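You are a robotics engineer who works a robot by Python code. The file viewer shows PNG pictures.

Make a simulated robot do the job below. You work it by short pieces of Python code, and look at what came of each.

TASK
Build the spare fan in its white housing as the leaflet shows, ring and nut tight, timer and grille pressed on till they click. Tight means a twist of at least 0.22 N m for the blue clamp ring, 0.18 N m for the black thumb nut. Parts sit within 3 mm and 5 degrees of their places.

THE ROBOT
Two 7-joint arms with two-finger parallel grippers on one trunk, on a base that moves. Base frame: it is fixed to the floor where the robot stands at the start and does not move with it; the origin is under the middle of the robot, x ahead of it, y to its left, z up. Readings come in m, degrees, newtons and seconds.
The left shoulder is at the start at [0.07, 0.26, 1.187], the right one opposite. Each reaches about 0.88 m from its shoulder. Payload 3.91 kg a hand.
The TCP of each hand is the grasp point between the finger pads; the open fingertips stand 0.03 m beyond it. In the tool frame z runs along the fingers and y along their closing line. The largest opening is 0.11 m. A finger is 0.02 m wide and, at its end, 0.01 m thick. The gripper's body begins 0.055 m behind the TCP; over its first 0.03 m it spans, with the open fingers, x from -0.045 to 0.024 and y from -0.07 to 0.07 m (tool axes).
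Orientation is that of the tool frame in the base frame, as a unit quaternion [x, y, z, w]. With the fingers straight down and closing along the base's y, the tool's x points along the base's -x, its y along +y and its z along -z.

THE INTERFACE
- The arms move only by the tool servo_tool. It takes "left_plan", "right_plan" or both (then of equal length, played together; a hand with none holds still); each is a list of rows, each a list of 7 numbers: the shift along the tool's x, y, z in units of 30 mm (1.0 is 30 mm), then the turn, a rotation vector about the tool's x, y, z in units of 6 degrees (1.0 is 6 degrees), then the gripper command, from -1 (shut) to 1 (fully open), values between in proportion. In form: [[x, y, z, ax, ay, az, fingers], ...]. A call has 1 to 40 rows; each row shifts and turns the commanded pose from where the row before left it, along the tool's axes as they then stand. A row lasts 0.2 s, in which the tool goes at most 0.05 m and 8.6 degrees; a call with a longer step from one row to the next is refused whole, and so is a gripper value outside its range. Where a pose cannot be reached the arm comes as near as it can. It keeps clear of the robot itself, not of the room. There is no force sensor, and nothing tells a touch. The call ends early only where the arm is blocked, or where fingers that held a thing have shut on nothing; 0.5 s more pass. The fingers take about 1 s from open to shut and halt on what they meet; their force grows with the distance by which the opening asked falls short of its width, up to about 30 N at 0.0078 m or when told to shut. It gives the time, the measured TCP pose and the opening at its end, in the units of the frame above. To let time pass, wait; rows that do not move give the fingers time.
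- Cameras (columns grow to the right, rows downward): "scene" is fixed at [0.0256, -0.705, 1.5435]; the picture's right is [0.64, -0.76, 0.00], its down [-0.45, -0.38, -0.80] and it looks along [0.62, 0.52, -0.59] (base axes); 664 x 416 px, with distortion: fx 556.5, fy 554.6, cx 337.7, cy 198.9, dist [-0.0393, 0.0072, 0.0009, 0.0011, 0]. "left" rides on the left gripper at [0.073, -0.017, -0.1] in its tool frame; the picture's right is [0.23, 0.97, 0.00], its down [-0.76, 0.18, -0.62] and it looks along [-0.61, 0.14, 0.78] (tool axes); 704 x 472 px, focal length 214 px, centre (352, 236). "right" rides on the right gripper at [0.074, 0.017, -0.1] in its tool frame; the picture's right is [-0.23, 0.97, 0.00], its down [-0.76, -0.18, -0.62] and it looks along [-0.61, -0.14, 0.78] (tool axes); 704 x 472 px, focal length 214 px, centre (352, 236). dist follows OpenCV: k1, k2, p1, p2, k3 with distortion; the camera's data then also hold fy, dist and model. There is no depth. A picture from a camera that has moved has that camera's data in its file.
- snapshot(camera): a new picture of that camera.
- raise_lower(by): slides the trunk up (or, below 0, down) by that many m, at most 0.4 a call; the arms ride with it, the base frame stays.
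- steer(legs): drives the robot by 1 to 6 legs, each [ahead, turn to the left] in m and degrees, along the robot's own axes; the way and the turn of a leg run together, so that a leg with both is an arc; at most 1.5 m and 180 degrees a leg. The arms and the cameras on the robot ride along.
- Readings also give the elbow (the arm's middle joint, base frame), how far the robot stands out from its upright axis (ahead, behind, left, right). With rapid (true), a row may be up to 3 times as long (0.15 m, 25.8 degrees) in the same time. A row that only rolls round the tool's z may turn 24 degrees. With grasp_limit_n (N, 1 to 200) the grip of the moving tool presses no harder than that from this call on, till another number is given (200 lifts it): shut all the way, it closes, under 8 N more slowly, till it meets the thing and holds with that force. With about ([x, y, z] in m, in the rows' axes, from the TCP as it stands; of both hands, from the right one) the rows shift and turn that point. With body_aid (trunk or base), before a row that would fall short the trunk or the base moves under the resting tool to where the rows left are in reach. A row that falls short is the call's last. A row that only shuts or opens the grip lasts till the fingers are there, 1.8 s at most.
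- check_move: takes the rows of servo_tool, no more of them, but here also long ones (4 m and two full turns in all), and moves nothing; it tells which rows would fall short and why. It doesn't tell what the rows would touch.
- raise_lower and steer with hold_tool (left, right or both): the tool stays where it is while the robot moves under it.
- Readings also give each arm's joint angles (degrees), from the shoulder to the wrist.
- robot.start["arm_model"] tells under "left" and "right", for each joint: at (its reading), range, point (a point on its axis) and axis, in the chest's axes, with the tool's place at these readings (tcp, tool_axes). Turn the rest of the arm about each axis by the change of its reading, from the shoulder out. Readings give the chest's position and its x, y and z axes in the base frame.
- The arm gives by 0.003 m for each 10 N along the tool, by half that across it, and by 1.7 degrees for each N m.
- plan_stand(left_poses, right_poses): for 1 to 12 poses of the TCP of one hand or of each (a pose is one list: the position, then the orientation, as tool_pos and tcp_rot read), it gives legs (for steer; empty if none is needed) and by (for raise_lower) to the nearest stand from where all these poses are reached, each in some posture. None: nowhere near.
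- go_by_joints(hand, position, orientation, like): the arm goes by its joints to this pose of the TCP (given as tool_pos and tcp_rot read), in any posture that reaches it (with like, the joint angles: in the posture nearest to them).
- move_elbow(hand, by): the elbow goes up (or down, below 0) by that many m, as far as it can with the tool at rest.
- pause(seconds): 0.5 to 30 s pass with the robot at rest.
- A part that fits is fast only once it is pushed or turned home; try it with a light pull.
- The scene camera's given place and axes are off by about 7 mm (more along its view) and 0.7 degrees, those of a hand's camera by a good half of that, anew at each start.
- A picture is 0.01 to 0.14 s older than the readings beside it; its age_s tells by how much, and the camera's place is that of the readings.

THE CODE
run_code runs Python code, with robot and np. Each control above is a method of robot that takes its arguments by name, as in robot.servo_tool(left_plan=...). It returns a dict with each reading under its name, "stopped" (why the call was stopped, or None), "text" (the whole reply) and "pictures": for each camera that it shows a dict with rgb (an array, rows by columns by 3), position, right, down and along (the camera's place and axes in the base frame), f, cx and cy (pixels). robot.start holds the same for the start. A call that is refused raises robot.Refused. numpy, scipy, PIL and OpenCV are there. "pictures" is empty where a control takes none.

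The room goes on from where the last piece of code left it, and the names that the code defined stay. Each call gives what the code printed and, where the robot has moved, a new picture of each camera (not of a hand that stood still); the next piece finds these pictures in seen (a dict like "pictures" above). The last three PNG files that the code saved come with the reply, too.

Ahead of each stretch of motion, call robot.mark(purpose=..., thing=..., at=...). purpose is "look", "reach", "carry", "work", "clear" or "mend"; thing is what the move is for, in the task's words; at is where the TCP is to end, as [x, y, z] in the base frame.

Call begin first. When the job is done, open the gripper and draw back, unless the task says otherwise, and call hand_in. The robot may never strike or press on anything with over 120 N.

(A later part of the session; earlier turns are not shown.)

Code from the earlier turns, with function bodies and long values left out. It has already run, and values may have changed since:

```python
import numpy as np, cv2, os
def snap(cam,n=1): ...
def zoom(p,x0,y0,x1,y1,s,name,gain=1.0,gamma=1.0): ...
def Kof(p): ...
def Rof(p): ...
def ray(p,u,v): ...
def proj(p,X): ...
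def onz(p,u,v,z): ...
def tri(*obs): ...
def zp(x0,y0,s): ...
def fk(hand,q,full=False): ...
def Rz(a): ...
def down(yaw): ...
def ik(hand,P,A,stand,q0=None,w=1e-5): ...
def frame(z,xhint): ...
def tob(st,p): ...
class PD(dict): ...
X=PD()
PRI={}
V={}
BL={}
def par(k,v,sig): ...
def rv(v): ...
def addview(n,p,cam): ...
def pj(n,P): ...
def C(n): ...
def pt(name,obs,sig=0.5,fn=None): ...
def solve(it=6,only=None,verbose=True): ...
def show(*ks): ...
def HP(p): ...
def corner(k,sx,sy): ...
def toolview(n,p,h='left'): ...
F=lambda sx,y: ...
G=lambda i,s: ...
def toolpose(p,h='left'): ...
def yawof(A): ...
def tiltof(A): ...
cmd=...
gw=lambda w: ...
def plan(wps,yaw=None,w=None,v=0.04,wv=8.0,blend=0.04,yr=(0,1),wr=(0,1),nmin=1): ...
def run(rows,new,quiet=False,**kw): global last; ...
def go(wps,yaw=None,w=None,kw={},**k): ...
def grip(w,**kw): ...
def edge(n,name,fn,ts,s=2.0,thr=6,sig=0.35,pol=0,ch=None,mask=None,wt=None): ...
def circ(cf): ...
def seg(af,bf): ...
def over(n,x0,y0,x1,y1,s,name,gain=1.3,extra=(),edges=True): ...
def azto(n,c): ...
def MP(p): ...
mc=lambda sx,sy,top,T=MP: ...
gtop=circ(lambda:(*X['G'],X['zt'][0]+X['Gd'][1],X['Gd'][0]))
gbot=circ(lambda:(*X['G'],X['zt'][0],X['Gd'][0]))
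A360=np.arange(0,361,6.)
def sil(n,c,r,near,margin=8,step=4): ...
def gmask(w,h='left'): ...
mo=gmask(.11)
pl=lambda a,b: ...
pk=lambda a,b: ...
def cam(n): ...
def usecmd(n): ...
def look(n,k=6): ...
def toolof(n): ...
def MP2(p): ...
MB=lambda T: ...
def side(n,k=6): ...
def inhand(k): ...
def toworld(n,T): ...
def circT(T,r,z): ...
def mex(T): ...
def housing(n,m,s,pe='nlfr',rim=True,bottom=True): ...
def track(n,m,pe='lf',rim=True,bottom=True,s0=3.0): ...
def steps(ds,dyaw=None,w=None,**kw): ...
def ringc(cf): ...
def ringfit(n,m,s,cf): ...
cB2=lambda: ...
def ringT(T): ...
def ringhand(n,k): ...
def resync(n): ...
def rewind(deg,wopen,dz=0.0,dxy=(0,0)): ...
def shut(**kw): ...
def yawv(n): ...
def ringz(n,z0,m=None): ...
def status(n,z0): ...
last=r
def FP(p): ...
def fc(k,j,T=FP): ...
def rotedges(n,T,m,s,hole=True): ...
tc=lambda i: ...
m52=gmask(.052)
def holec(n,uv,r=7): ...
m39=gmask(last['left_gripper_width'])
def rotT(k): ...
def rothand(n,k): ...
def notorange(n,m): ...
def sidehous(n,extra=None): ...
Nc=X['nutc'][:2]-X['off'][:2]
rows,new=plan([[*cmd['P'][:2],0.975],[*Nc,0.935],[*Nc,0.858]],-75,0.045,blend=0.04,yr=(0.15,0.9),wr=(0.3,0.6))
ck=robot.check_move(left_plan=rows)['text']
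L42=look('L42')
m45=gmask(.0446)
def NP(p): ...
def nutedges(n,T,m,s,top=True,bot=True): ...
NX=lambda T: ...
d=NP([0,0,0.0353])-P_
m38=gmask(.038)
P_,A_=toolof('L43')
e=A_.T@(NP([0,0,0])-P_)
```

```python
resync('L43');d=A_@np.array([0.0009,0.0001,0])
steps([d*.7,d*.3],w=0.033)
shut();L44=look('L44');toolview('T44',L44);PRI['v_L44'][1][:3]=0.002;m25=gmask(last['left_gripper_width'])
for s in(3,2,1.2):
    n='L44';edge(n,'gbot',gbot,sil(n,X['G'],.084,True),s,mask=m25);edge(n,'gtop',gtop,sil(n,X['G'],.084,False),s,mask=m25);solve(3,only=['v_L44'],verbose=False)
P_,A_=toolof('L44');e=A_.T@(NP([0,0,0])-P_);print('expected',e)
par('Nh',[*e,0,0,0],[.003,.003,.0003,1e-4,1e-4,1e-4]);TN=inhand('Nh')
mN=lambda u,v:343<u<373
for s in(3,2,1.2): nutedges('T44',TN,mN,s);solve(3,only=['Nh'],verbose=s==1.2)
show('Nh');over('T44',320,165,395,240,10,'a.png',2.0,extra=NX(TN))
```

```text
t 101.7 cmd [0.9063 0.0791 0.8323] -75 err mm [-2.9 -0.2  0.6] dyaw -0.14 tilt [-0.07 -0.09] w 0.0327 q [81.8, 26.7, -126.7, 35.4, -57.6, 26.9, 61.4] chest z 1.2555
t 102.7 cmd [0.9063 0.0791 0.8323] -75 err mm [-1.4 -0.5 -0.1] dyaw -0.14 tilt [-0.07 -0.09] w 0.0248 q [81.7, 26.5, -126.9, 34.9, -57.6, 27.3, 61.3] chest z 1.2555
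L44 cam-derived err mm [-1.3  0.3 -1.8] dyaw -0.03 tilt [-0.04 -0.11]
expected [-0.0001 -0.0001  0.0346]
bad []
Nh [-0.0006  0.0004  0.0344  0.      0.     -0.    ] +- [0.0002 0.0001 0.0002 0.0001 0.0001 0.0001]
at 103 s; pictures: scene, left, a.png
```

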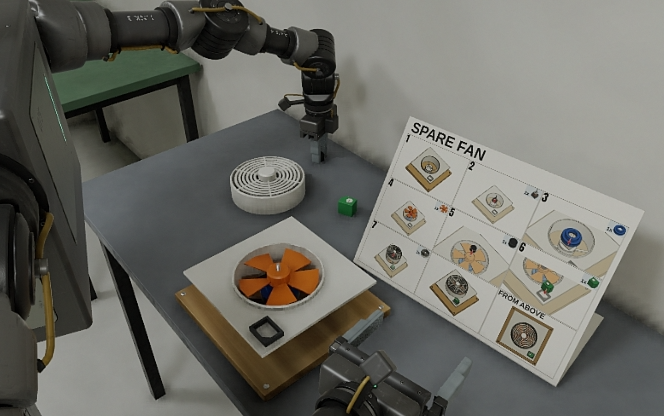

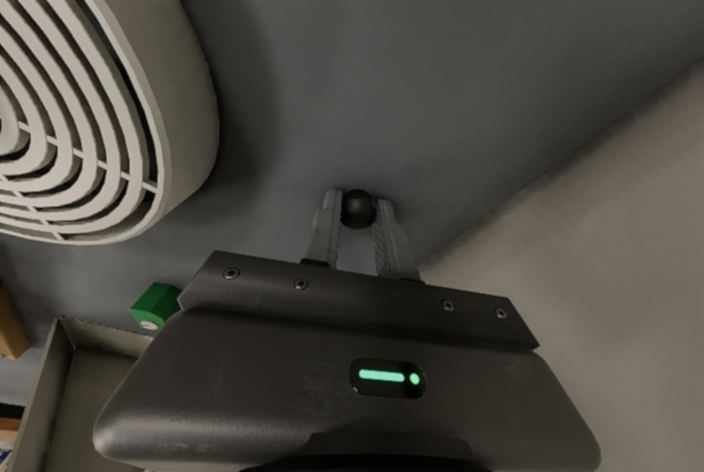

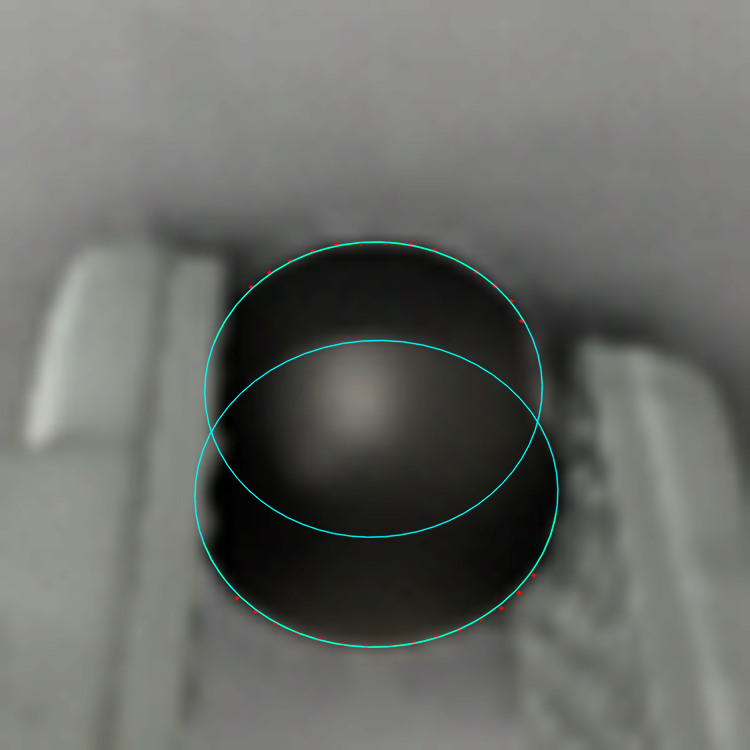

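```python
resync('L44')
Hc=X['tip'][:2]-X['off'][:2]-(down(-64)@X['Nh'][:3])[:2]
robot.mark(purpose='carry',thing='black thumb nut',at=[*Hc,0.938])
p0=cmd['P'].copy()
rows,new=plan([[p0[0]-0.004,p0[1],0.935],[*Hc,0.98],[*Hc,0.946]],-64,blend=0.04,yr=(0.15,0.85))
ck=robot.check_move(left_plan=rows)['text'];print(len(rows),ck);assert 'every row' in ck
run(rows,new)
L45=look('L45');toolview('T45',L45);side('45')
track('L45',notorange('L45',m25),'nlfr',s0=5)
par('Nh2',X['Nh'],[.003,.003,.0003,1e-4,1e-4,1e-4]);TN2=inhand('Nh2')
for s in(2,1.2): nutedges('T45',TN2,mN,s);solve(3,only=['Nh2'],verbose=s==1.2)
show('Nh2');WN=toworld('L45',TN2);print(WN([0,0,0])-X['tip'])
over('T45',320,165,395,240,10,'a.png',2.0,extra=NX(TN2));over('L45',140,0,660,290,2,'b.png',1.3)
X['v_R45'][:]=X['v_R37'];sidehous('R45');over('R45',120,235,190,300,14,'c.png',1.6,extra=NX(WN)+[np.array([X['tip'],X['tip']-[0,0,.014]])],edges=False)
```

```text
18 every row is in reach
t 106.8 cmd [ 0.4903 -0.196   0.946 ] -64 err mm [-1.3 -1.   0.2] dyaw -0.33 tilt [-0.04  0.16] w 0.0248 q [98.1, 0.0, -110.4, 113.0, -68.1, -0.2, 164.7] chest z 1.2574
L45 cam-derived err mm [-0.7 -0.3 -2.6] dyaw -0.32 tilt [-0.09  0.14]
L45 tool [ 0.4886 -0.1957  0.9445] dev mm [-1.03 -0.1  -2.13] +- [0.21 0.23 0.13]
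bad []
Nh2 [-0.0006  0.0004  0.0343  0.      0.     -0.    ] +- [0.0002 0.0001 0.0002 0.0001 0.0001 0.0001]
[-0.001  -0.      0.0053]
at 107 s; pictures: scene, left, a.png, b.png, c.png
```

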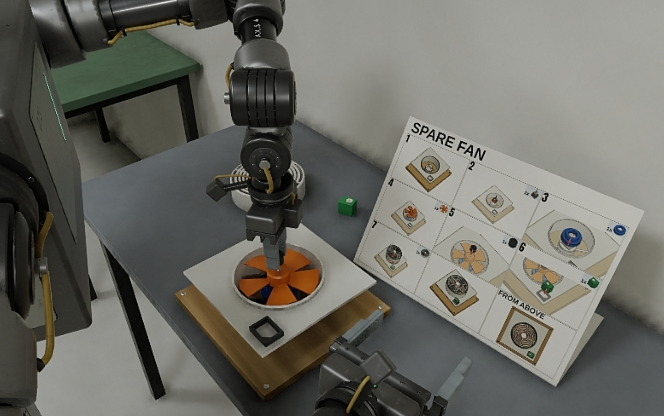

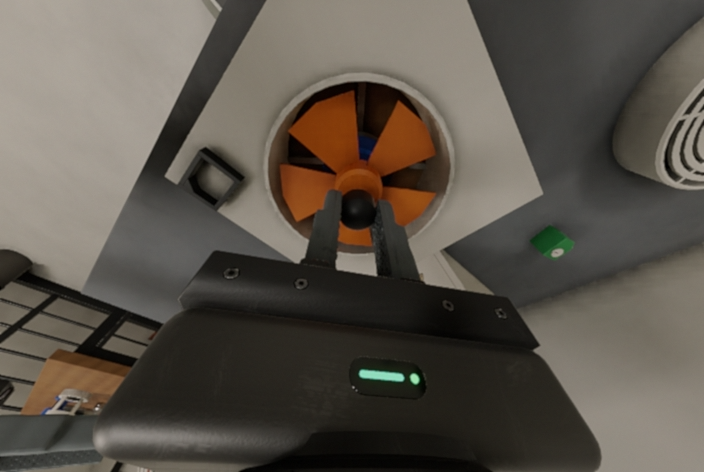

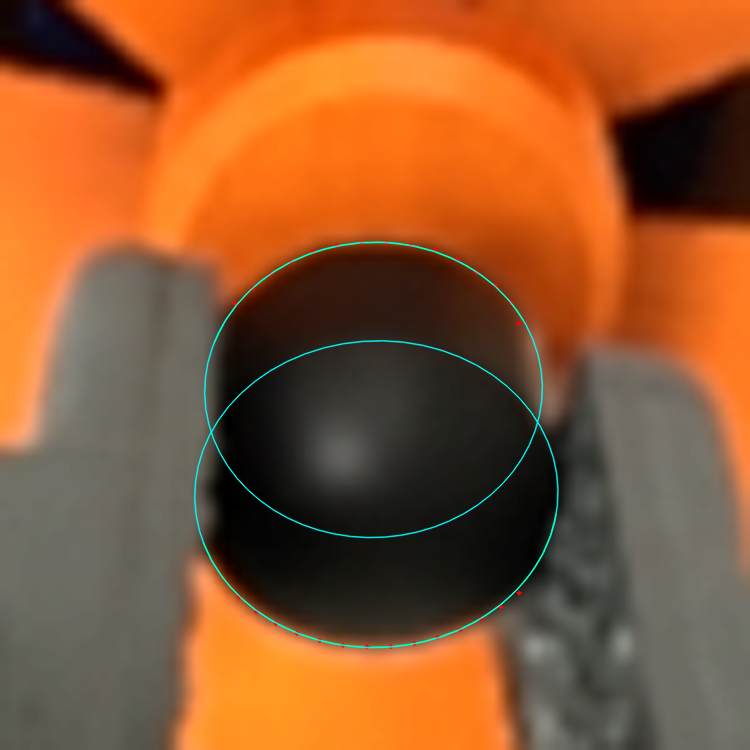

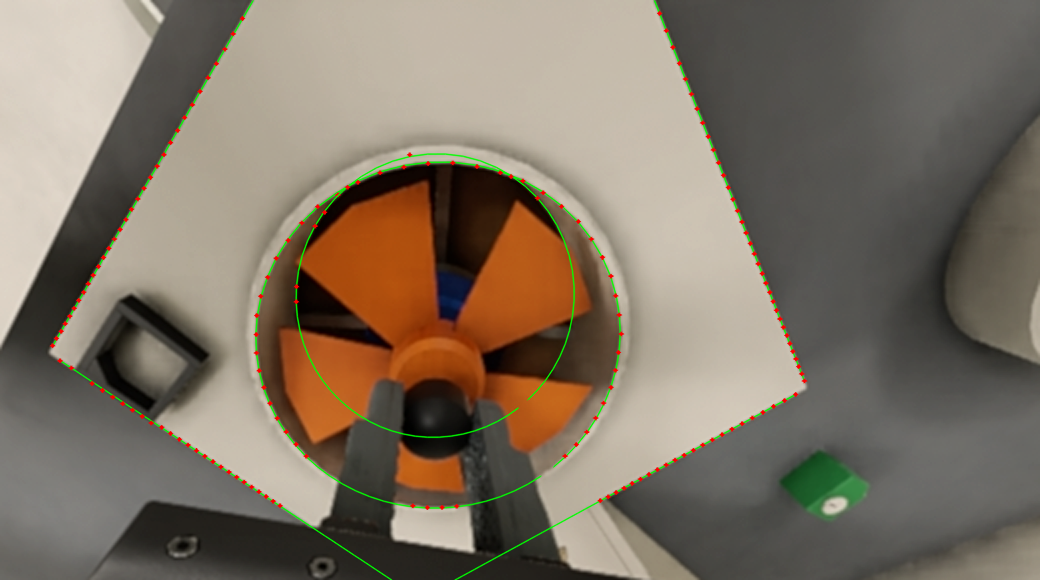

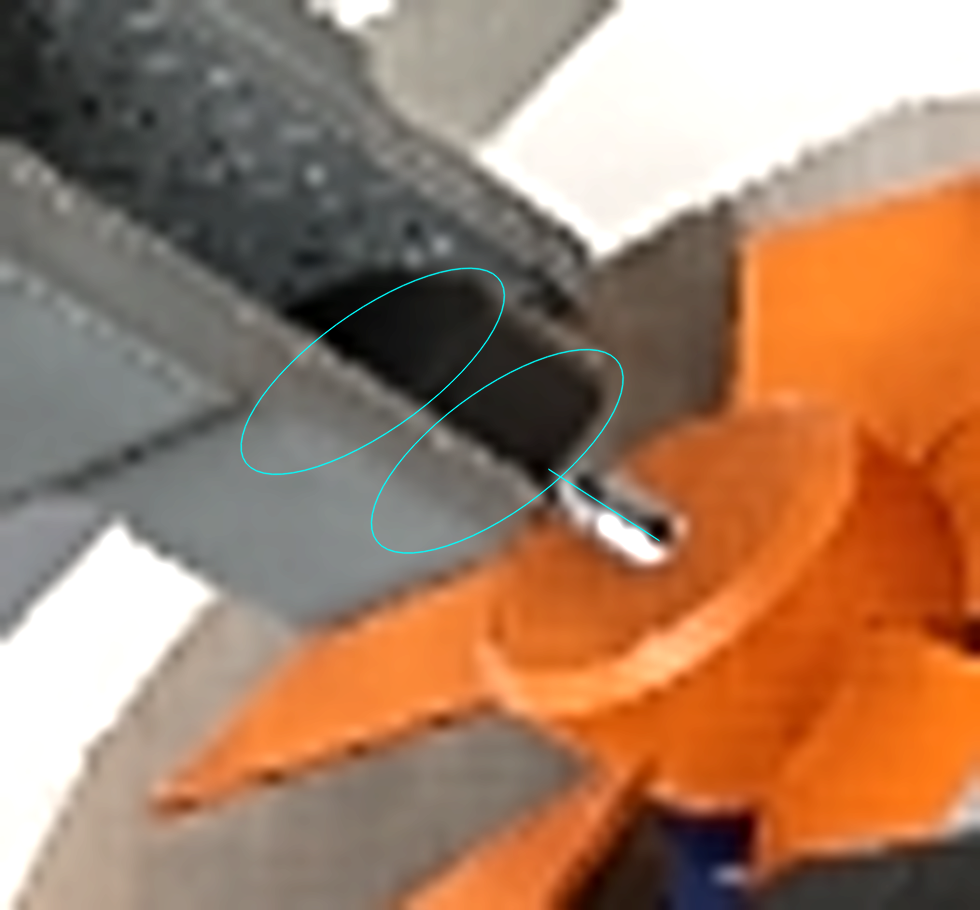

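```python
def nstat(n,fit=True):
    p=look(n);track(n,notorange(n,m25),'nlfr',s0=4);toolview('T'+n,p);k='Nh'+n
    par(k,X['Nh2'],[.003,.003,.001,1e-4,1e-4,1e-4]);T=inhand(k)
    for s in(2.5,1.2): nutedges('T'+n,T,mN,s);solve(3,only=[k],verbose=False)
    e=toworld(n,TN2)([0,0,0])-X['tip'];print('nut - tip mm',(e*1e3).round(2),'in hand',(X[k][:3]*1e3).round(2),'yaw lag',round(yawv(n),2));return e
resync('L45')
steps([[0.0008,0,-0.0015],[0.0004,0,-0.0015],[0,0,-0.001]])
e=nstat('L46');resync('L46')
assert np.abs(e[:2]).max()<0.0015
steps([[-e[0]*.7,-e[1]*.7,-0.0003],[0,0,-0.001],[0,0,-0.0015],[0,0,-0.0015]])
e=nstat('L47')
```

```text
t 107.8 cmd [ 0.4905 -0.1961  0.9399] -64 err mm [-0.6  0.2  1.6] dyaw -0.33 tilt [-0.04  0.16] w 0.0248 q [97.6, 0.1, -110.7, 112.7, -68.0, -0.6, 164.2] chest z 1.2574
L46 cam-derived err mm [-0.3  0.9  1.3] dyaw -0.32 tilt [-0.04  0.01]
L46 tool [ 0.4898 -0.1952  0.9406] dev mm [-0.    0.37  0.16] +- [0.2  0.21 0.12]
nut - tip mm [0.22 0.37 1.45] in hand [-0.53  0.33 34.18] yaw lag -0.34
t 108.9 cmd [ 0.4903 -0.196   0.9357] -64 err mm [-1.   0.1  3.6] dyaw -0.33 tilt [0.03 0.26] w 0.0248 q [97.2, 0.0, -111.0, 112.4, -67.9, -1.0, 164.0] chest z 1.2574
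L47 cam-derived err mm [-0.7 -0.1  0.8] dyaw -0.27 tilt [-0.07  0.1 ]
L47 tool [ 0.4896 -0.1953  0.9375] dev mm [-0.05  0.32  1.15] +- [0.2  0.21 0.12]
nut - tip mm [-0.04  0.36 -1.66] in hand [-0.5   0.27 34.12] yaw lag -0.34
at 109 s; pictures: scene, left
```

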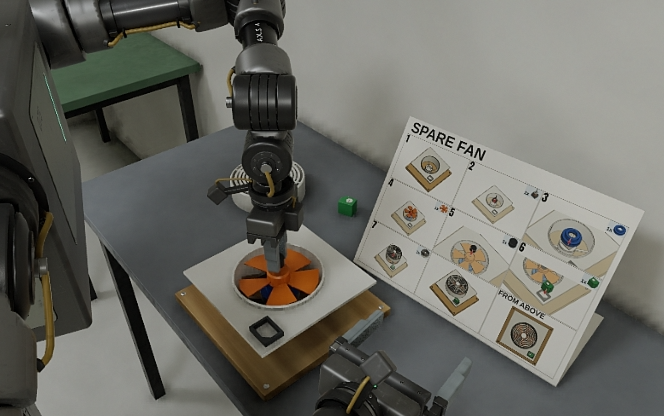

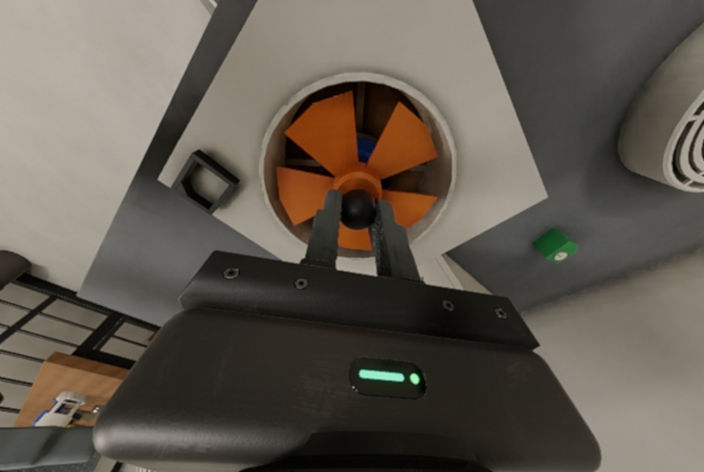

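```python
robot.mark(purpose='work',thing='black thumb nut',at=[*X['tip'][:2],0.925])
steps([[0,-0.0001,-0.0003],[0,-0.0001,-0.0002]]+[[0,0,-0.0001]]*9+[[0,0,0]],[-5,-10]+[-16]*9+[-8])
e=nstat('L48')
```

```text
t 111.7 cmd [ 0.4903 -0.1962  0.9343] -231 err mm [-1.   0.4  2. ] dyaw -0.29 tilt [0.15 0.05] w 0.0248 q [106.6, -4.8, -123.5, 113.7, -51.9, 2.3, 0.5] chest z 1.255
L48 cam-derived err mm [-1.2  1.3  0.2] dyaw -0.12 tilt [ 0.04 -0.02]
L48 tool [ 0.4896 -0.1959  0.9356] dev mm [0.39 0.08 0.57] +- [0.2  0.23 0.12]
nut - tip mm [-1.35  0.32 -3.55] in hand [-0.21  0.26 33.6 ] yaw lag 0.11
at 112 s; pictures: scene, left
```

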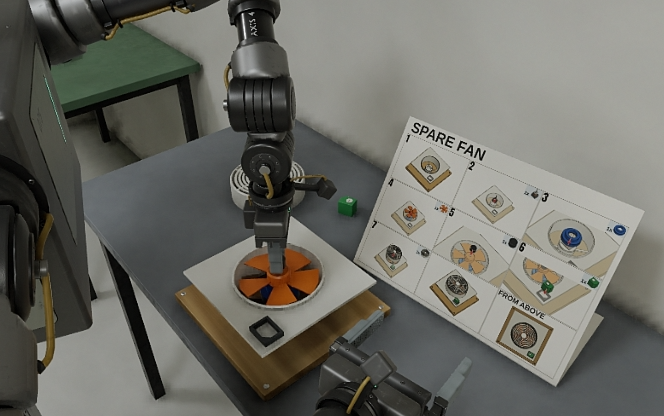

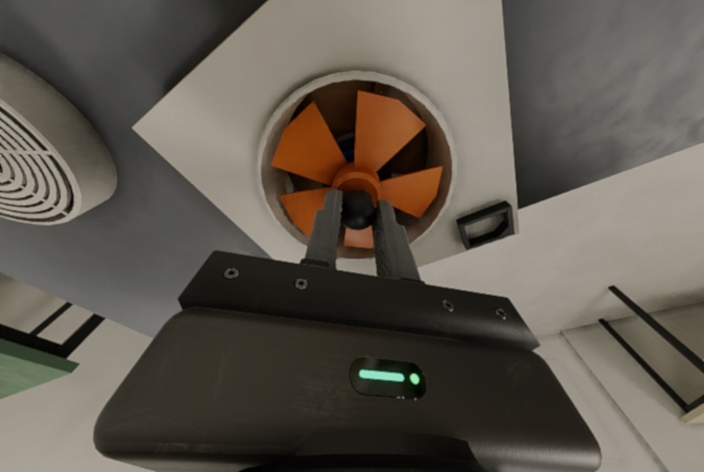

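```python
steps([[0.0002,0,-0.0002]]+[[0,0,-0.00017]]*8+[[0,0,-0.0001]],[-8]+[-19]*8+[-8])
e=nstat('L49');side('49')
zoom(np.hstack([V[n]['rgb'][165:240,320:395] for n in('L47','L48','L49')]),0,0,225,75,6,'a.png',2.0)
zoom(V['R49'],120,235,190,300,12,'b.png',1.6)
```

```text
t 114.2 cmd [ 0.4905 -0.1962  0.9327] -399 err mm [-0.4  0.1  1.2] dyaw 0.21 tilt [-0.18 -0.18] w 0.0248 q [109.8, -7.2, -128.7, 114.0, -44.9, 3.0, -165.9] chest z 1.2552
L49 cam-derived err mm [1.1 0.7 0.3] dyaw 0.28 tilt [-0.06 -0.21]
L49 tool [ 0.49   -0.1958  0.9333] dev mm [0.26 0.09 0.11] +- [0.17 0.21 0.11]
nut - tip mm [ 0.45 -0.04 -5.81] in hand [-0.65  0.49 34.64] yaw lag 0.12
at 114 s; pictures: scene, left, a.png, b.png
```

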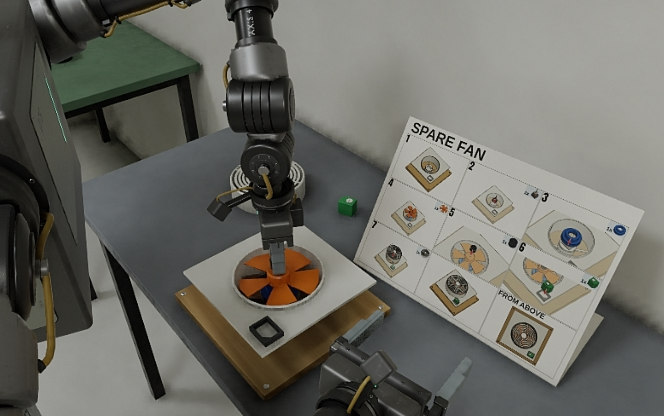

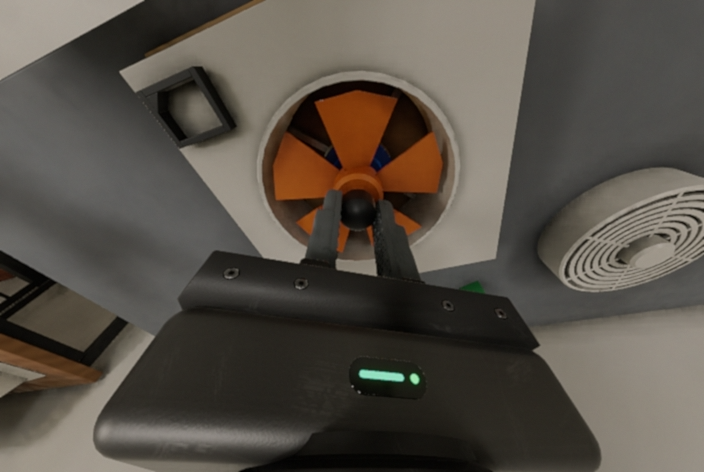

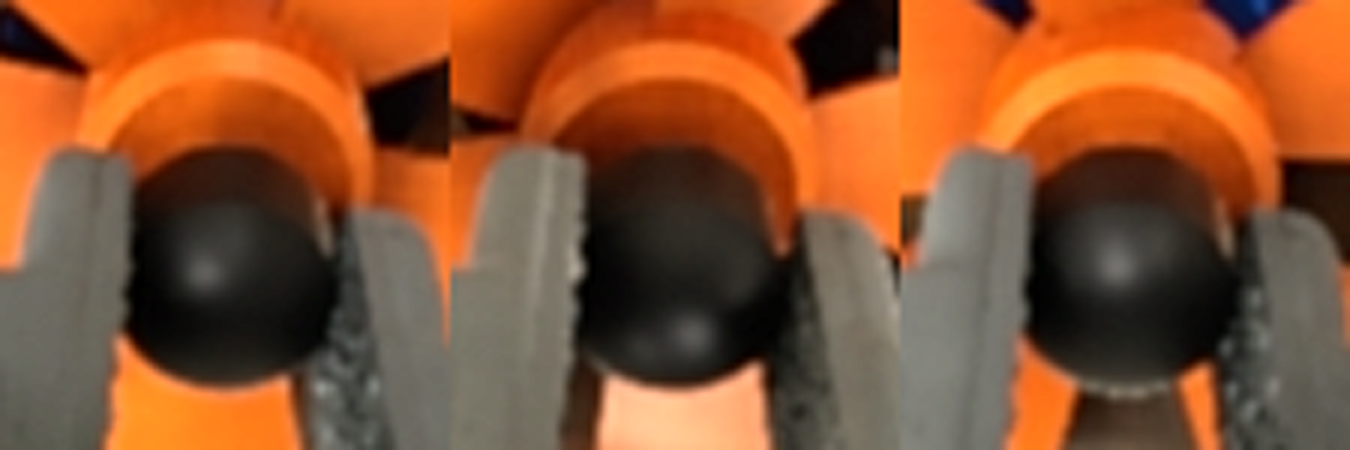

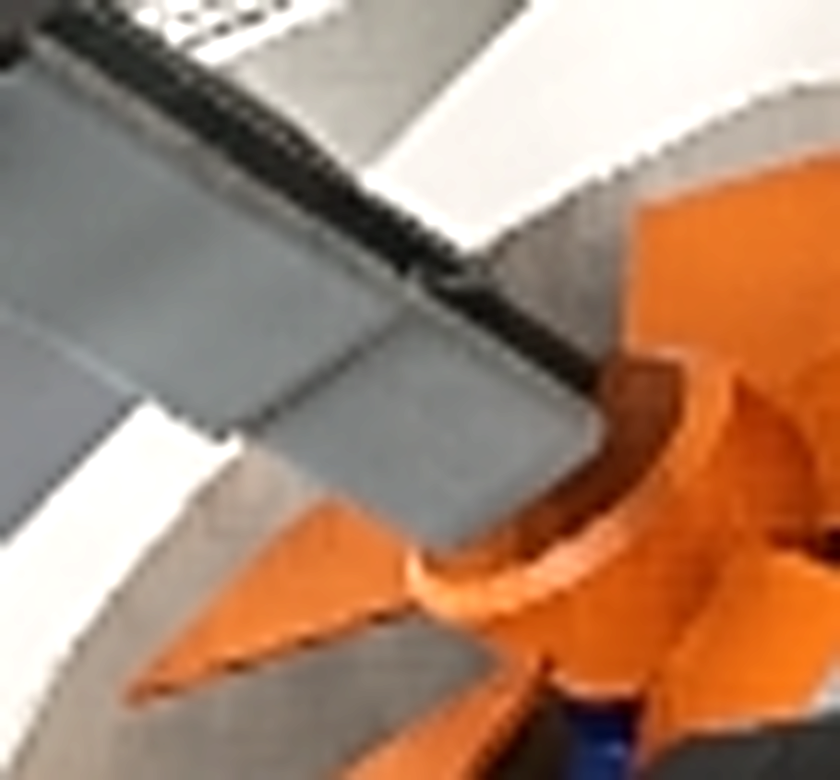

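```python
resync('L49')
rewind(335,0.039,0.0,(-0.0002,0))
def nutz(n,z0,m):
    k='nz'+n;par(k,[0,0,z0],[.0003,.0003,.01]);T=lambda p:np.array(p,float)+np.r_[X['tip'][:2],0]+X[k]
    for s in(3,2,1.2): nutedges(n,T,m,s);solve(3,only=[k],verbose=False)
    print('nut',X[k]);return X[k][2]
L50=look('L50');P_,A_=track('L50',notorange('L50',m39),'nlfr',s0=4);z=nutz('L50',0.899,mN);side('50')
zoom(np.hstack([V[n]['rgb'][165:240,320:395] for n in('L49','L50')]),0,0,150,75,8,'a.png',2.0)
zoom(V['R50'],120,235,190,300,12,'b.png',1.6)
```

```text
t 118.6 cmd [ 0.4906 -0.1961  0.9328] -64.0 err mm [-0.5 -0.5  1.6] dyaw 0.24 tilt [ 0.1  -0.06] w 0.0388 q [95.9, 0.4, -109.2, 112.3, -70.1, -1.8, 164.2] chest z 1.2522
L50 cam-derived err mm [-0.   0.7  0.1] dyaw 0.22 tilt [ 0.25 -0.09]
L50 tool [ 0.4902 -0.196   0.9338] dev mm [ 0.4  -0.28  0.48] +- [0.19 0.2  0.11]
nut [-0.0001 -0.      0.8953]
at 119 s; pictures: scene, left, a.png, b.png
```

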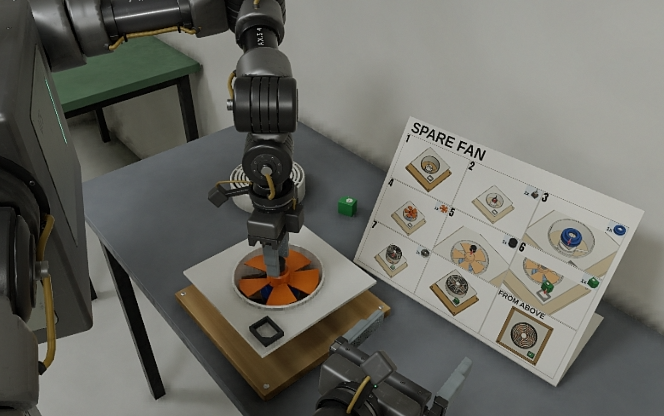

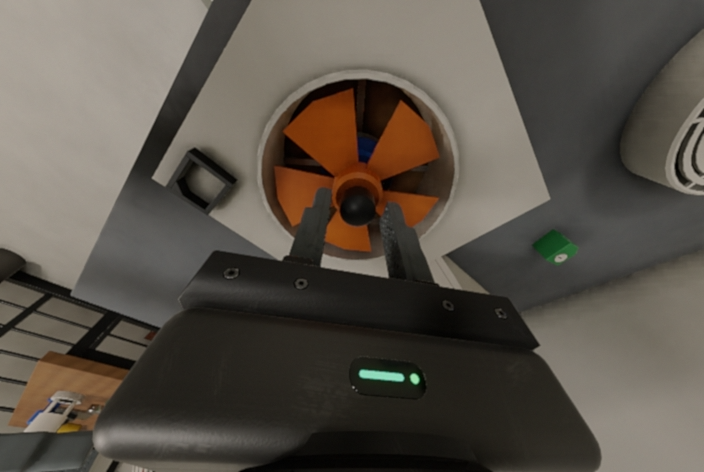

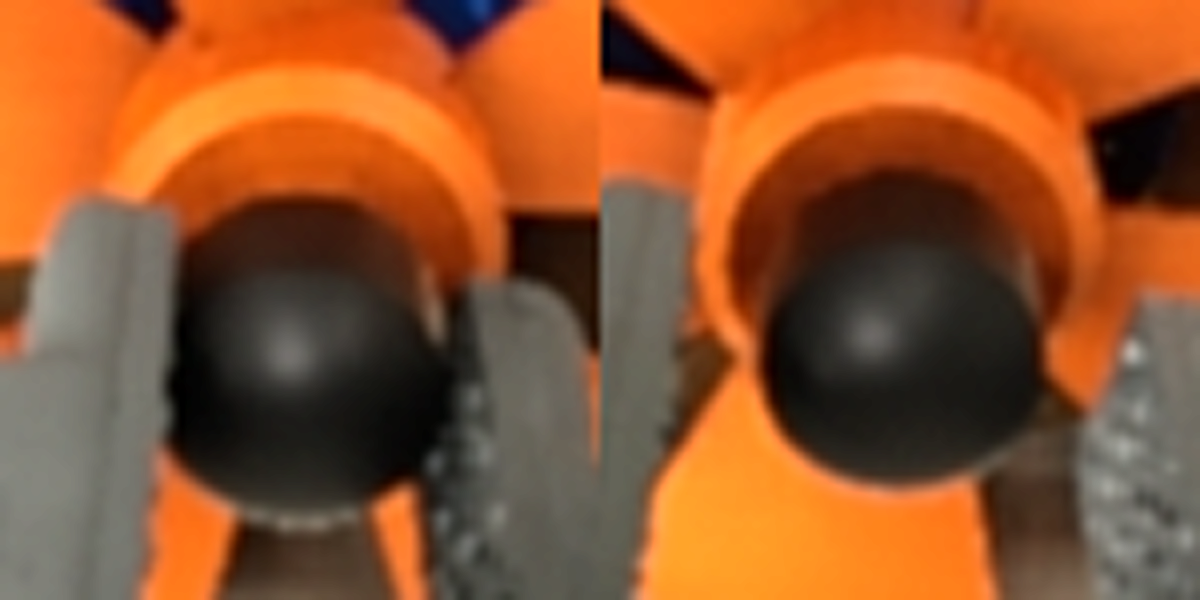

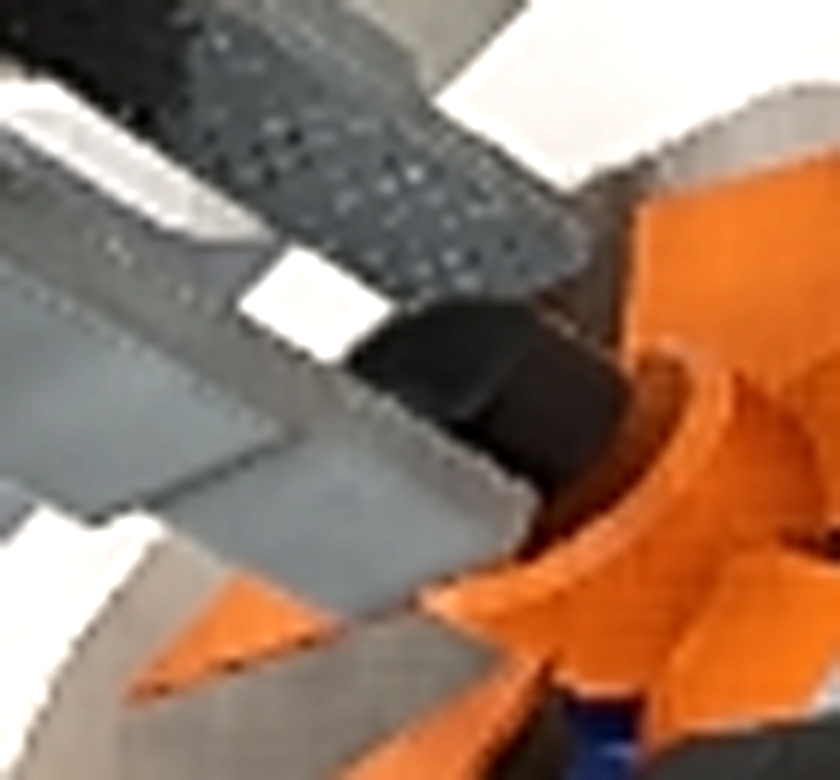

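```python
resync('L50');d=np.r_[X['tip'][:2],z+0.0352]-P_;print(d)
steps([d*.6,d*.4],w=0.033);shut()
def nstat(n,z0):
    p=look(n);P_,A_=track(n,notorange(n,m25),'nlfr',s0=4);z=nutz(n,z0,mN);print('nut z',round(z,4),'in hand',round(P_[2]-z,4),'yaw lag',round(yawv(n),2));return z
z=nstat('L51',z);resync('L51')
steps([[0,0,-0.0007],[0,0,-0.0005]]+[[0,0,-0.0001]]*9+[[0,0,0]],[-5,-10]+[-16]*9+[-8])
z=nstat('L52',z-0.0005)
```

```text
[-0.      0.     -0.0033]
t 119.2 cmd [ 0.491  -0.1964  0.9299] -64.0 err mm [0.1 0.2 2.2] dyaw -0.42 tilt [ 0.19 -0.12] w 0.0331 q [95.5, 0.3, -109.5, 112.0, -70.0, -2.2, 163.5] chest z 1.2522
t 119.9 cmd [ 0.491  -0.1964  0.9299] -64.0 err mm [0.5 0.3 2.2] dyaw -0.42 tilt [ 0.26 -0.03] w 0.024 q [95.5, 0.2, -109.5, 111.9, -70.0, -2.1, 163.4] chest z 1.2522
L51 cam-derived err mm [ 1.9 -0.4 -0.3] dyaw -0.26 tilt [0.19 0.04]
L51 tool [ 0.4905 -0.1962  0.9302] dev mm [ 0.33 -0.13 -0.41] +- [0.19 0.2  0.11]
nut [-0.      0.0001  0.8957]
nut z 0.8957 in hand 0.0345 yaw lag -0.35
t 122.7 cmd [ 0.4913 -0.1965  0.9274] -231.0 err mm [-1.3  1.2  2.8] dyaw -0.54 tilt [-0.26 -0.  ] w 0.024 q [104.7, -4.2, -122.7, 113.1, -53.4, 1.3, -0.7] chest z 1.2563
L52 cam-derived err mm [-2.8  1.9  1.4] dyaw -0.35 tilt [-0.14  0.07]
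L52 tool [ 0.49   -0.1955  0.9298] dev mm [-0.17  0.73  1.69] +- [0.18 0.21 0.11]
nut [0.0002 0.     0.8959]
nut z 0.8959 in hand 0.0339 yaw lag -0.2
at 123 s; pictures: scene, left
```

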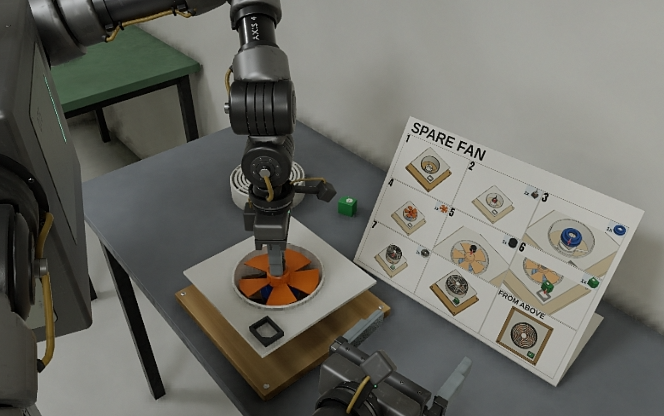

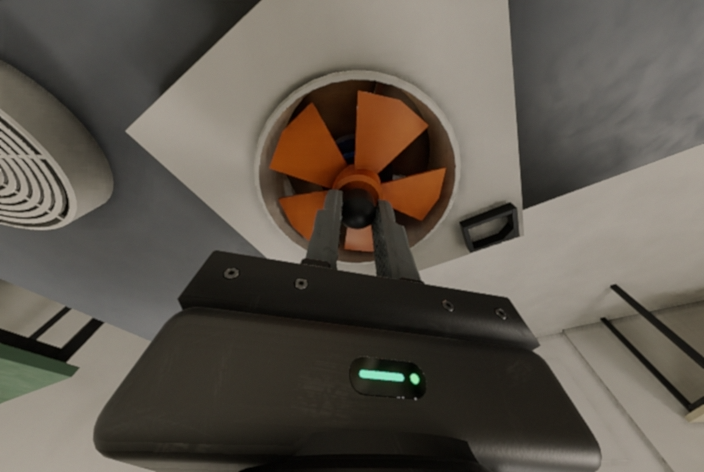

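```python
steps([[0,0,0]]+[[0,0,-0.00003]]*8+[[0,0,0]],[-8]+[-19]*8+[-8])
z=nstat('L53',z-0.0005)
steps([[0,0,0.0015],[0,0,0.0015]])
z2=nstat('L54',z)
zoom(np.hstack([V[n]['rgb'][165:240,320:395] for n in('L51','L53','L54')]),0,0,225,75,6,'a.png',2.0)
```

```text
t 125.2 cmd [ 0.4913 -0.1965  0.9272] -399.0 err mm [-0.6 -0.1  2.8] dyaw -0.37 tilt [ 0.11 -0.04] w 0.024 q [110.3, -8.7, -130.9, 113.6, -42.6, 3.0, -165.9] chest z 1.259
L53 cam-derived err mm [-0.3  1.1  0.7] dyaw -0.28 tilt [0.23 0.01]
L53 tool [ 0.4905 -0.196   0.9292] dev mm [-0.16 -0.18  1.45] +- [0.16 0.21 0.09]
nut [0.0002 0.0001 0.8942]
nut z 0.8942 in hand 0.035 yaw lag -0.13
t 125.8 cmd [ 0.4913 -0.1965  0.9302] -399.0 err mm [-0.6 -0.1 -0.2] dyaw -0.37 tilt [ 0.11 -0.04] w 0.024 q [110.4, -8.6, -130.9, 113.7, -42.6, 2.9, -165.9] chest z 1.2568
L54 cam-derived err mm [-0.3  1.1 -2.2] dyaw -0.33 tilt [ 0.2  -0.01]
L54 tool [ 0.4905 -0.196   0.9292] dev mm [-0.1   0.07 -1.52] +- [0.16 0.21 0.1 ]
nut [0.0001 0.0001 0.8943]
nut z 0.8943 in hand 0.035 yaw lag -0.38
at 126 s; pictures: scene, left, a.png
```

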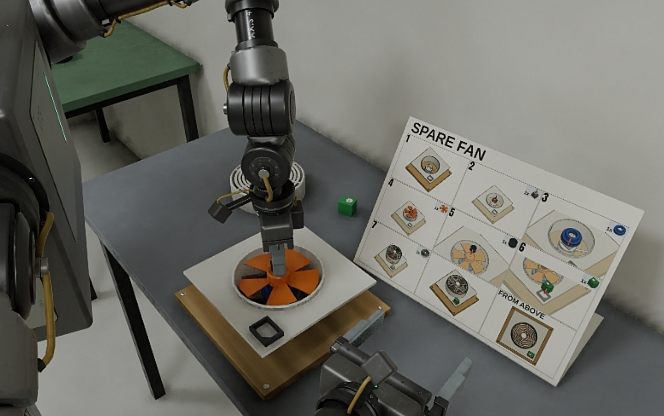

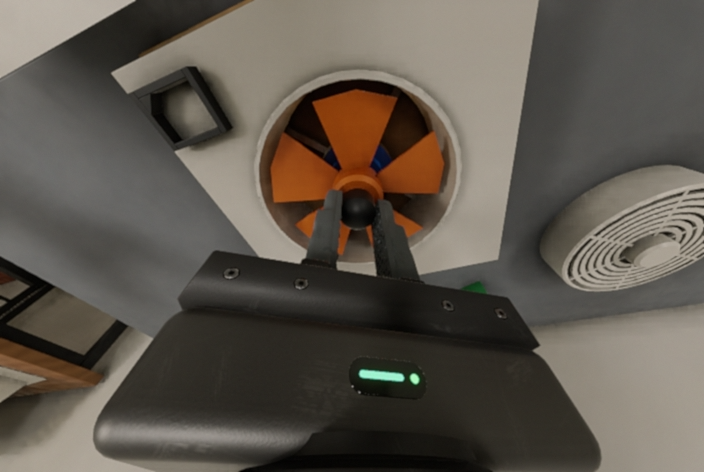

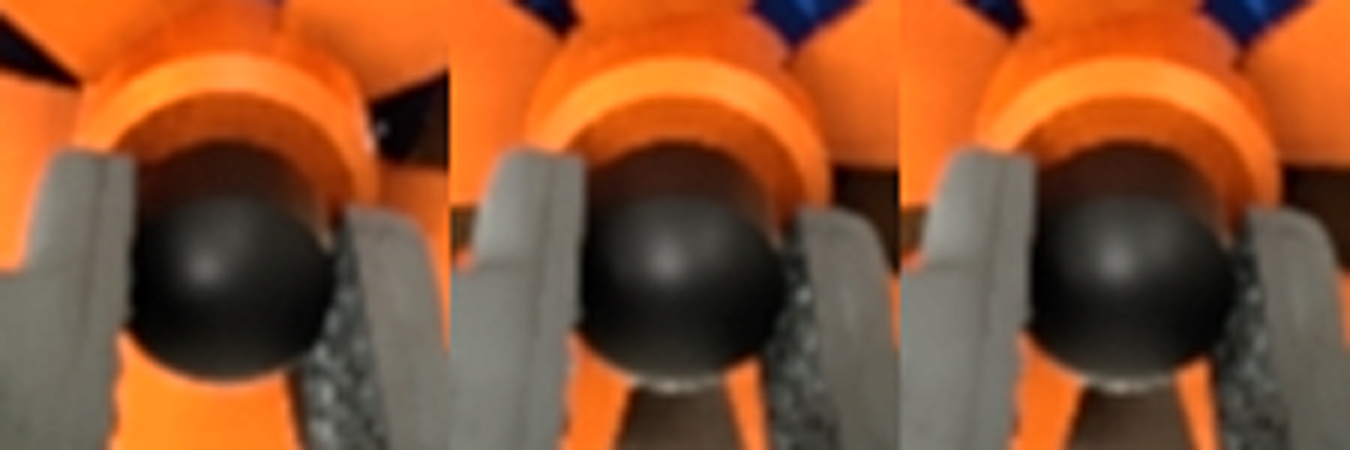

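```python
ctr=[55]
def nn(): ctr[0]+=1;return 'L%d'%ctr[0]
def nutstroke(z,dz0=0.0,deg=335,back=335,feed=0.001):
    rewind(back,0.037,dz0)
    n=nn();look(n);P_,A_=track(n,notorange(n,m39),'nlfr',s0=4);z=nutz(n,z,mN);resync(n)
    d=np.r_[X['tip'][:2],z+0.0352]-P_;print('recentre',d);assert np.abs(d).max()<0.003
    if np.abs(d).max()>0.0006: steps([d*.6,d*.4,[0,0,0],[0,0,0],[0,0,0]],w=0.0,quiet=True)
    else: shut(quiet=True)
    z=nstat(nn(),z)
    k=int(np.ceil((deg-24)/21));dy=[-8]+[-(deg-24)/k]*k+[-11,-5]
    steps([[0,0,-feed/len(dy)]]*len(dy),dy)
    return nstat(nn(),z-feed)
z=nutstroke(z,-0.0015)
z=nutstroke(z)
```

```text
t 130.1 cmd [ 0.4913 -0.1965  0.9287] -64.0 err mm [-0.7  1.3  0.8] dyaw -0.17 tilt [0.06 0.1 ] w 0.037 q [94.0, 0.5, -108.6, 111.5, -71.3, -2.9, 163.1] chest z 1.2573
L56 cam-derived err mm [-0.1  0.1  0.7] dyaw -0.05 tilt [0.03 0.12]
L56 tool [ 0.4898 -0.1953  0.9294] dev mm [-0.77  0.85  0.1 ] +- [0.18 0.2  0.11]
nut [-0.      0.      0.8946]
recentre [ 0.0004 -0.0007  0.0004]
L57 cam-derived err mm [ 0.8 -0.1  0.2] dyaw -0.06 tilt [0.07 0.21]
L57 tool [ 0.4904 -0.1959  0.9293] dev mm [ 0.27  0.14 -0.51] +- [0.19 0.2  0.11]
nut [-0.      0.0001  0.8949]
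nut z 0.8949 in hand 0.0345 yaw lag -0.17
t 136.4 cmd [ 0.491  -0.1963  0.9282] -399.0 err mm [-0.8 -0.1  1. ] dyaw -0.26 tilt [ 0.22 -0.08] w 0.0245 q [109.0, -7.7, -129.1, 113.5, -45.1, 2.4, -166.3] chest z 1.2567
L58 cam-derived err mm [ 0.1  1.  -1.1] dyaw -0.18 tilt [ 0.33 -0.1 ]
L58 tool [ 0.4901 -0.1957  0.9284] dev mm [-0.15  0.   -0.34] +- [0.16 0.2  0.09]
nut [0.0002 0.0001 0.8932]
nut z 0.8932 in hand 0.0352 yaw lag -0.11
t 140.6 cmd [ 0.491  -0.1963  0.9282] -64.0 err mm [-1.5 -0.7  1.2] dyaw 0.09 tilt [-0.12 -0.19] w 0.0369 q [94.3, 0.6, -109.0, 111.4, -70.6, -2.8, 163.2] chest z 1.2564
L59 cam-derived err mm [-0.2 -0.5 -0.5] dyaw 0.13 tilt [-0.11 -0.21]
L59 tool [ 0.4906 -0.196   0.9287] dev mm [ 0.21 -0.13 -0.14] +- [0.18 0.19 0.11]
nut [-0.     -0.0001  0.8934]
recentre [-0.0003  0.0001 -0.0001]
L60 cam-derived err mm [-0.  -0.4  0.3] dyaw 0.05 tilt [ 0.08 -0.12]
L60 tool [ 0.4907 -0.1966  0.9287] dev mm [ 0.28 -0.54  0.02] +- [0.18 0.2  0.11]
nut [-0.      0.      0.8936]
nut z 0.8936 in hand 0.0351 yaw lag 0.02
t 146.0 cmd [ 0.4912 -0.1965  0.9271] -399.0 err mm [-0.7 -0.6  2.4] dyaw -0.26 tilt [ 0.32 -0.12] w 0.0244 q [109.5, -8.3, -130.4, 113.3, -43.6, 2.5, -166.3] chest z 1.2584
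L61 cam-derived err mm [-0.3  0.3  0.9] dyaw -0.27 tilt [ 0.22 -0.04]
L61 tool [ 0.4909 -0.1964  0.9277] dev mm [ 0.32 -0.53  0.02] +- [0.16 0.2  0.09]
nut [ 0.0002 -0.0001  0.8924]
nut z 0.8924 in hand 0.0354 yaw lag -0.15
at 146 s; pictures: scene
```

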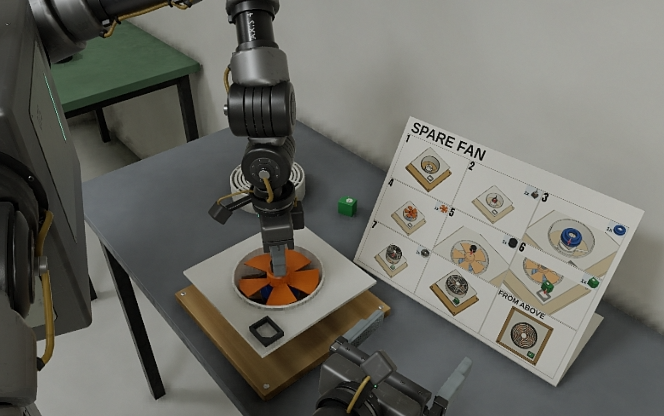

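```python
z=nutstroke(z,feed=0.0009)
n='L%d'%ctr[0];zoom(np.hstack([V[k]['rgb'][165:240,320:395] for k in('L58','L61',n)]),0,0,225,75,6,'a.png',2.0)
```

```text
t 150.3 cmd [ 0.4912 -0.1965  0.9271] -64.0 err mm [-1.7 -1.9  1.7] dyaw -0.17 tilt [0.09 0.35] w 0.0366 q [93.7, 0.2, -108.8, 110.9, -71.3, -3.0, 162.9] chest z 1.2573
L62 cam-derived err mm [-1.  -1.2 -1.5] dyaw -0.13 tilt [0.08 0.12]
L62 tool [ 0.4889 -0.1974  0.9268] dev mm [-1.59 -1.45 -0.87] +- [0.18 0.19 0.11]
nut [ 0.     -0.      0.8926]
recentre [0.0013 0.0015 0.001 ]
L63 cam-derived err mm [ 0.4 -1.5 -2. ] dyaw -0.07 tilt [0.07 0.15]
L63 tool [ 0.4907 -0.1966  0.9273] dev mm [ 0.52 -0.53 -0.56] +- [0.18 0.19 0.11]
nut [0.0001 0.0001 0.8927]
nut z 0.8927 in hand 0.0346 yaw lag -0.16
t 155.3 cmd [ 0.4909 -0.1965  0.9263] -399.0 err mm [-1.6  0.3  0.7] dyaw -0.26 tilt [0.15 0.07] w 0.0245 q [109.2, -8.0, -129.8, 113.3, -44.4, 2.6, -166.4] chest z 1.2558
L64 cam-derived err mm [ 1.2 -0.1  0. ] dyaw -0.17 tilt [0.26 0.06]
L64 tool [ 0.4909 -0.1963  0.9264] dev mm [ 0.51 -0.83 -0.5 ] +- [0.16 0.21 0.09]
nut [0.0003 0.0001 0.8914]
nut z 0.8914 in hand 0.035 yaw lag 0.26
at 155 s; pictures: scene, a.png
```

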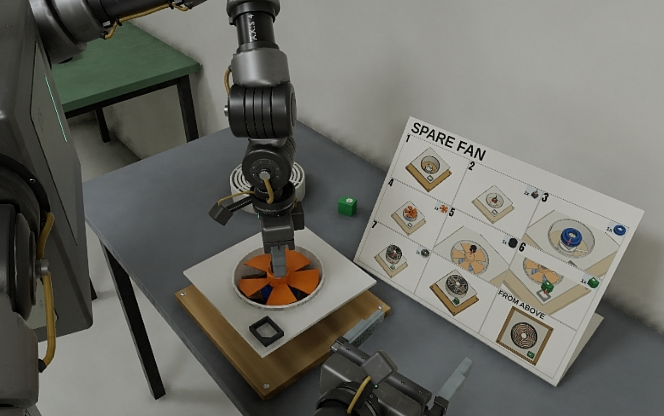

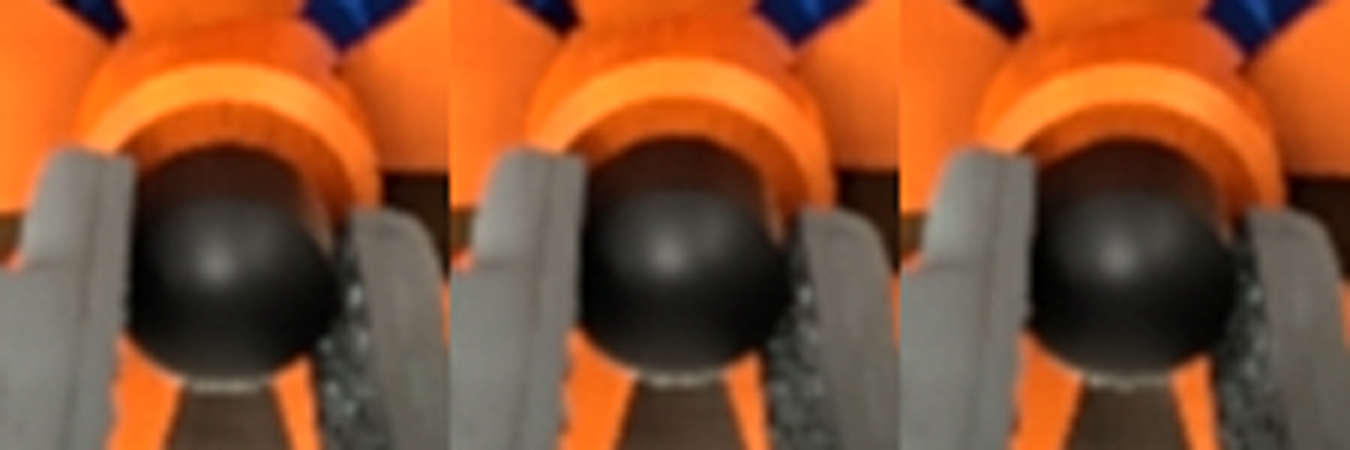

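```python
z=nutstroke(z,deg=167,feed=0.0004)
```

```text
t 159.4 cmd [ 0.4909 -0.1965  0.9263] -64.0 err mm [-0.9  0.8  2.3] dyaw -0.17 tilt [-0.06 -0.1 ] w 0.0372 q [95.1, 0.4, -110.5, 111.8, -69.0, -2.8, 163.3] chest z 1.2565
L65 cam-derived err mm [ 1.2  1.9 -0. ] dyaw -0.08 tilt [ 0.02 -0.22]
L65 tool [ 0.4907 -0.1954  0.9272] dev mm [0.42 0.56 0.22] +- [0.18 0.19 0.11]
nut [ 0.     -0.0001  0.8915]
recentre [-0.0005 -0.0005 -0.0005]
L66 cam-derived err mm [-0.7 -0.6 -0.2] dyaw -0.11 tilt [-0.08 -0.28]
L66 tool [ 0.4903 -0.1955  0.927 ] dev mm [-0.26 -0.03 -0.1 ] +- [0.18 0.19 0.11]
nut [ 0.     -0.      0.8916]
nut z 0.8916 in hand 0.0354 yaw lag -0.15
t 162.8 cmd [ 0.4913 -0.1959  0.9262] -231.0 err mm [-1.6  0.1  1.8] dyaw 0.43 tilt [-0.05 -0.1 ] w 0.0249 q [104.0, -4.2, -122.8, 112.7, -53.7, 0.8, -0.2] chest z 1.2571
L67 cam-derived err mm [-0.7  0.5 -0.3] dyaw 0.44 tilt [ 0.02 -0.04]
L67 tool [ 0.4909 -0.1965  0.9271] dev mm [ 0.72 -0.74  0.26] +- [0.18 0.21 0.11]
nut [0.     0.0002 0.8922]
nut z 0.8922 in hand 0.0349 yaw lag 0.68
at 163 s; pictures: scene, left
```

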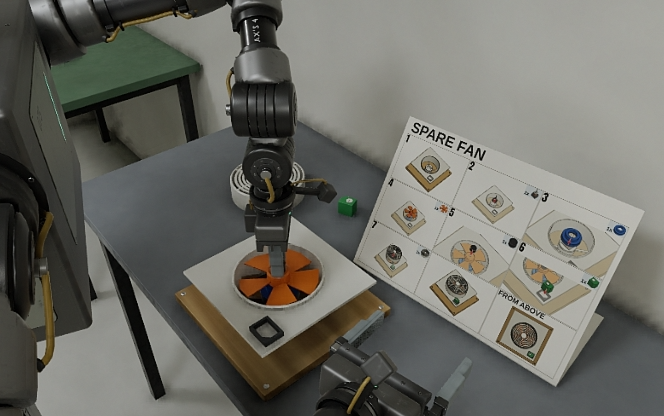

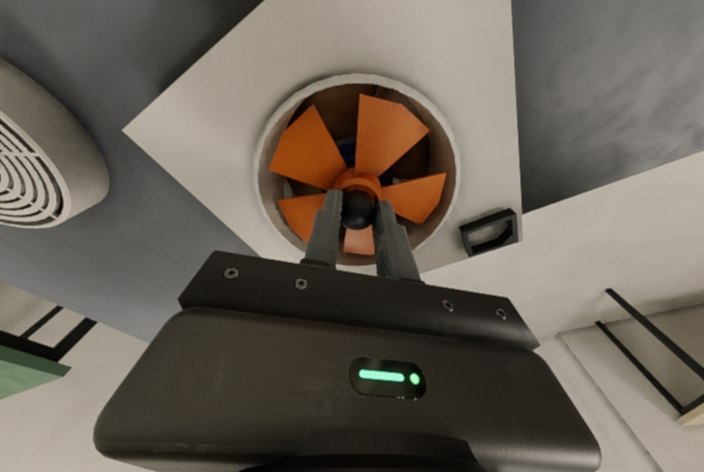

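```python
steps([[0,0,0]]*4,[-4,-6,-6,-4])
z=nstat('L68',z)
robot.mark(purpose='clear',thing='black thumb nut',at=[*cmd['P'][:2],0.975])
grip(0.042)
L69=look('L69');track('L69',notorange('L69',m45),'nlfr',s0=4);nutz('L69',z,mN);print('lag after release',yawv('L69'));resync('L69')
zoom(V['L20'],50,60,210,190,8,'a.png',1.6);zoom(V['L17'],545,215,630,280,14,'b.png',1.6);zoom(V['L17'],140,165,240,250,12,'c.png',1.6)
```

```text
t 163.9 cmd [ 0.4913 -0.1959  0.9262] -251.0 err mm [-2.5  0.3  1.3] dyaw -0.2 tilt [-0.16 -0.03] w 0.0249 q [106.0, -5.2, -124.9, 113.2, -50.6, 1.6, -19.9] chest z 1.2559
L68 cam-derived err mm [-1.9  0.8 -0.3] dyaw -0.26 tilt [-0.01  0.06]
L68 tool [ 0.49   -0.1963  0.9272] dev mm [ 0.03 -0.46  0.41] +- [0.22 0.2  0.11]
nut [-0.0003 -0.      0.8918]
nut z 0.8918 in hand 0.0354 yaw lag 0.05
t 164.4 cmd [ 0.4913 -0.1959  0.9262] -251.0 err mm [-1.3  1.6  2.6] dyaw -0.36 tilt [-0.16 -0.03] w 0.0425 q [106.1, -5.1, -124.9, 113.2, -50.6, 1.7, -20.1] chest z 1.2549
L69 cam-derived err mm [-0.5  1.7  0.3] dyaw -0.21 tilt [-0.02 -0.07]
L69 tool [ 0.4914 -0.195   0.9281] dev mm [0.92 0.24 1.21] +- [0.19 0.2  0.12]
nut [-0.0001  0.0002  0.8918]
lag after release -0.39660631035394545
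at 164 s; pictures: scene, left, a.png, b.png, c.png
```

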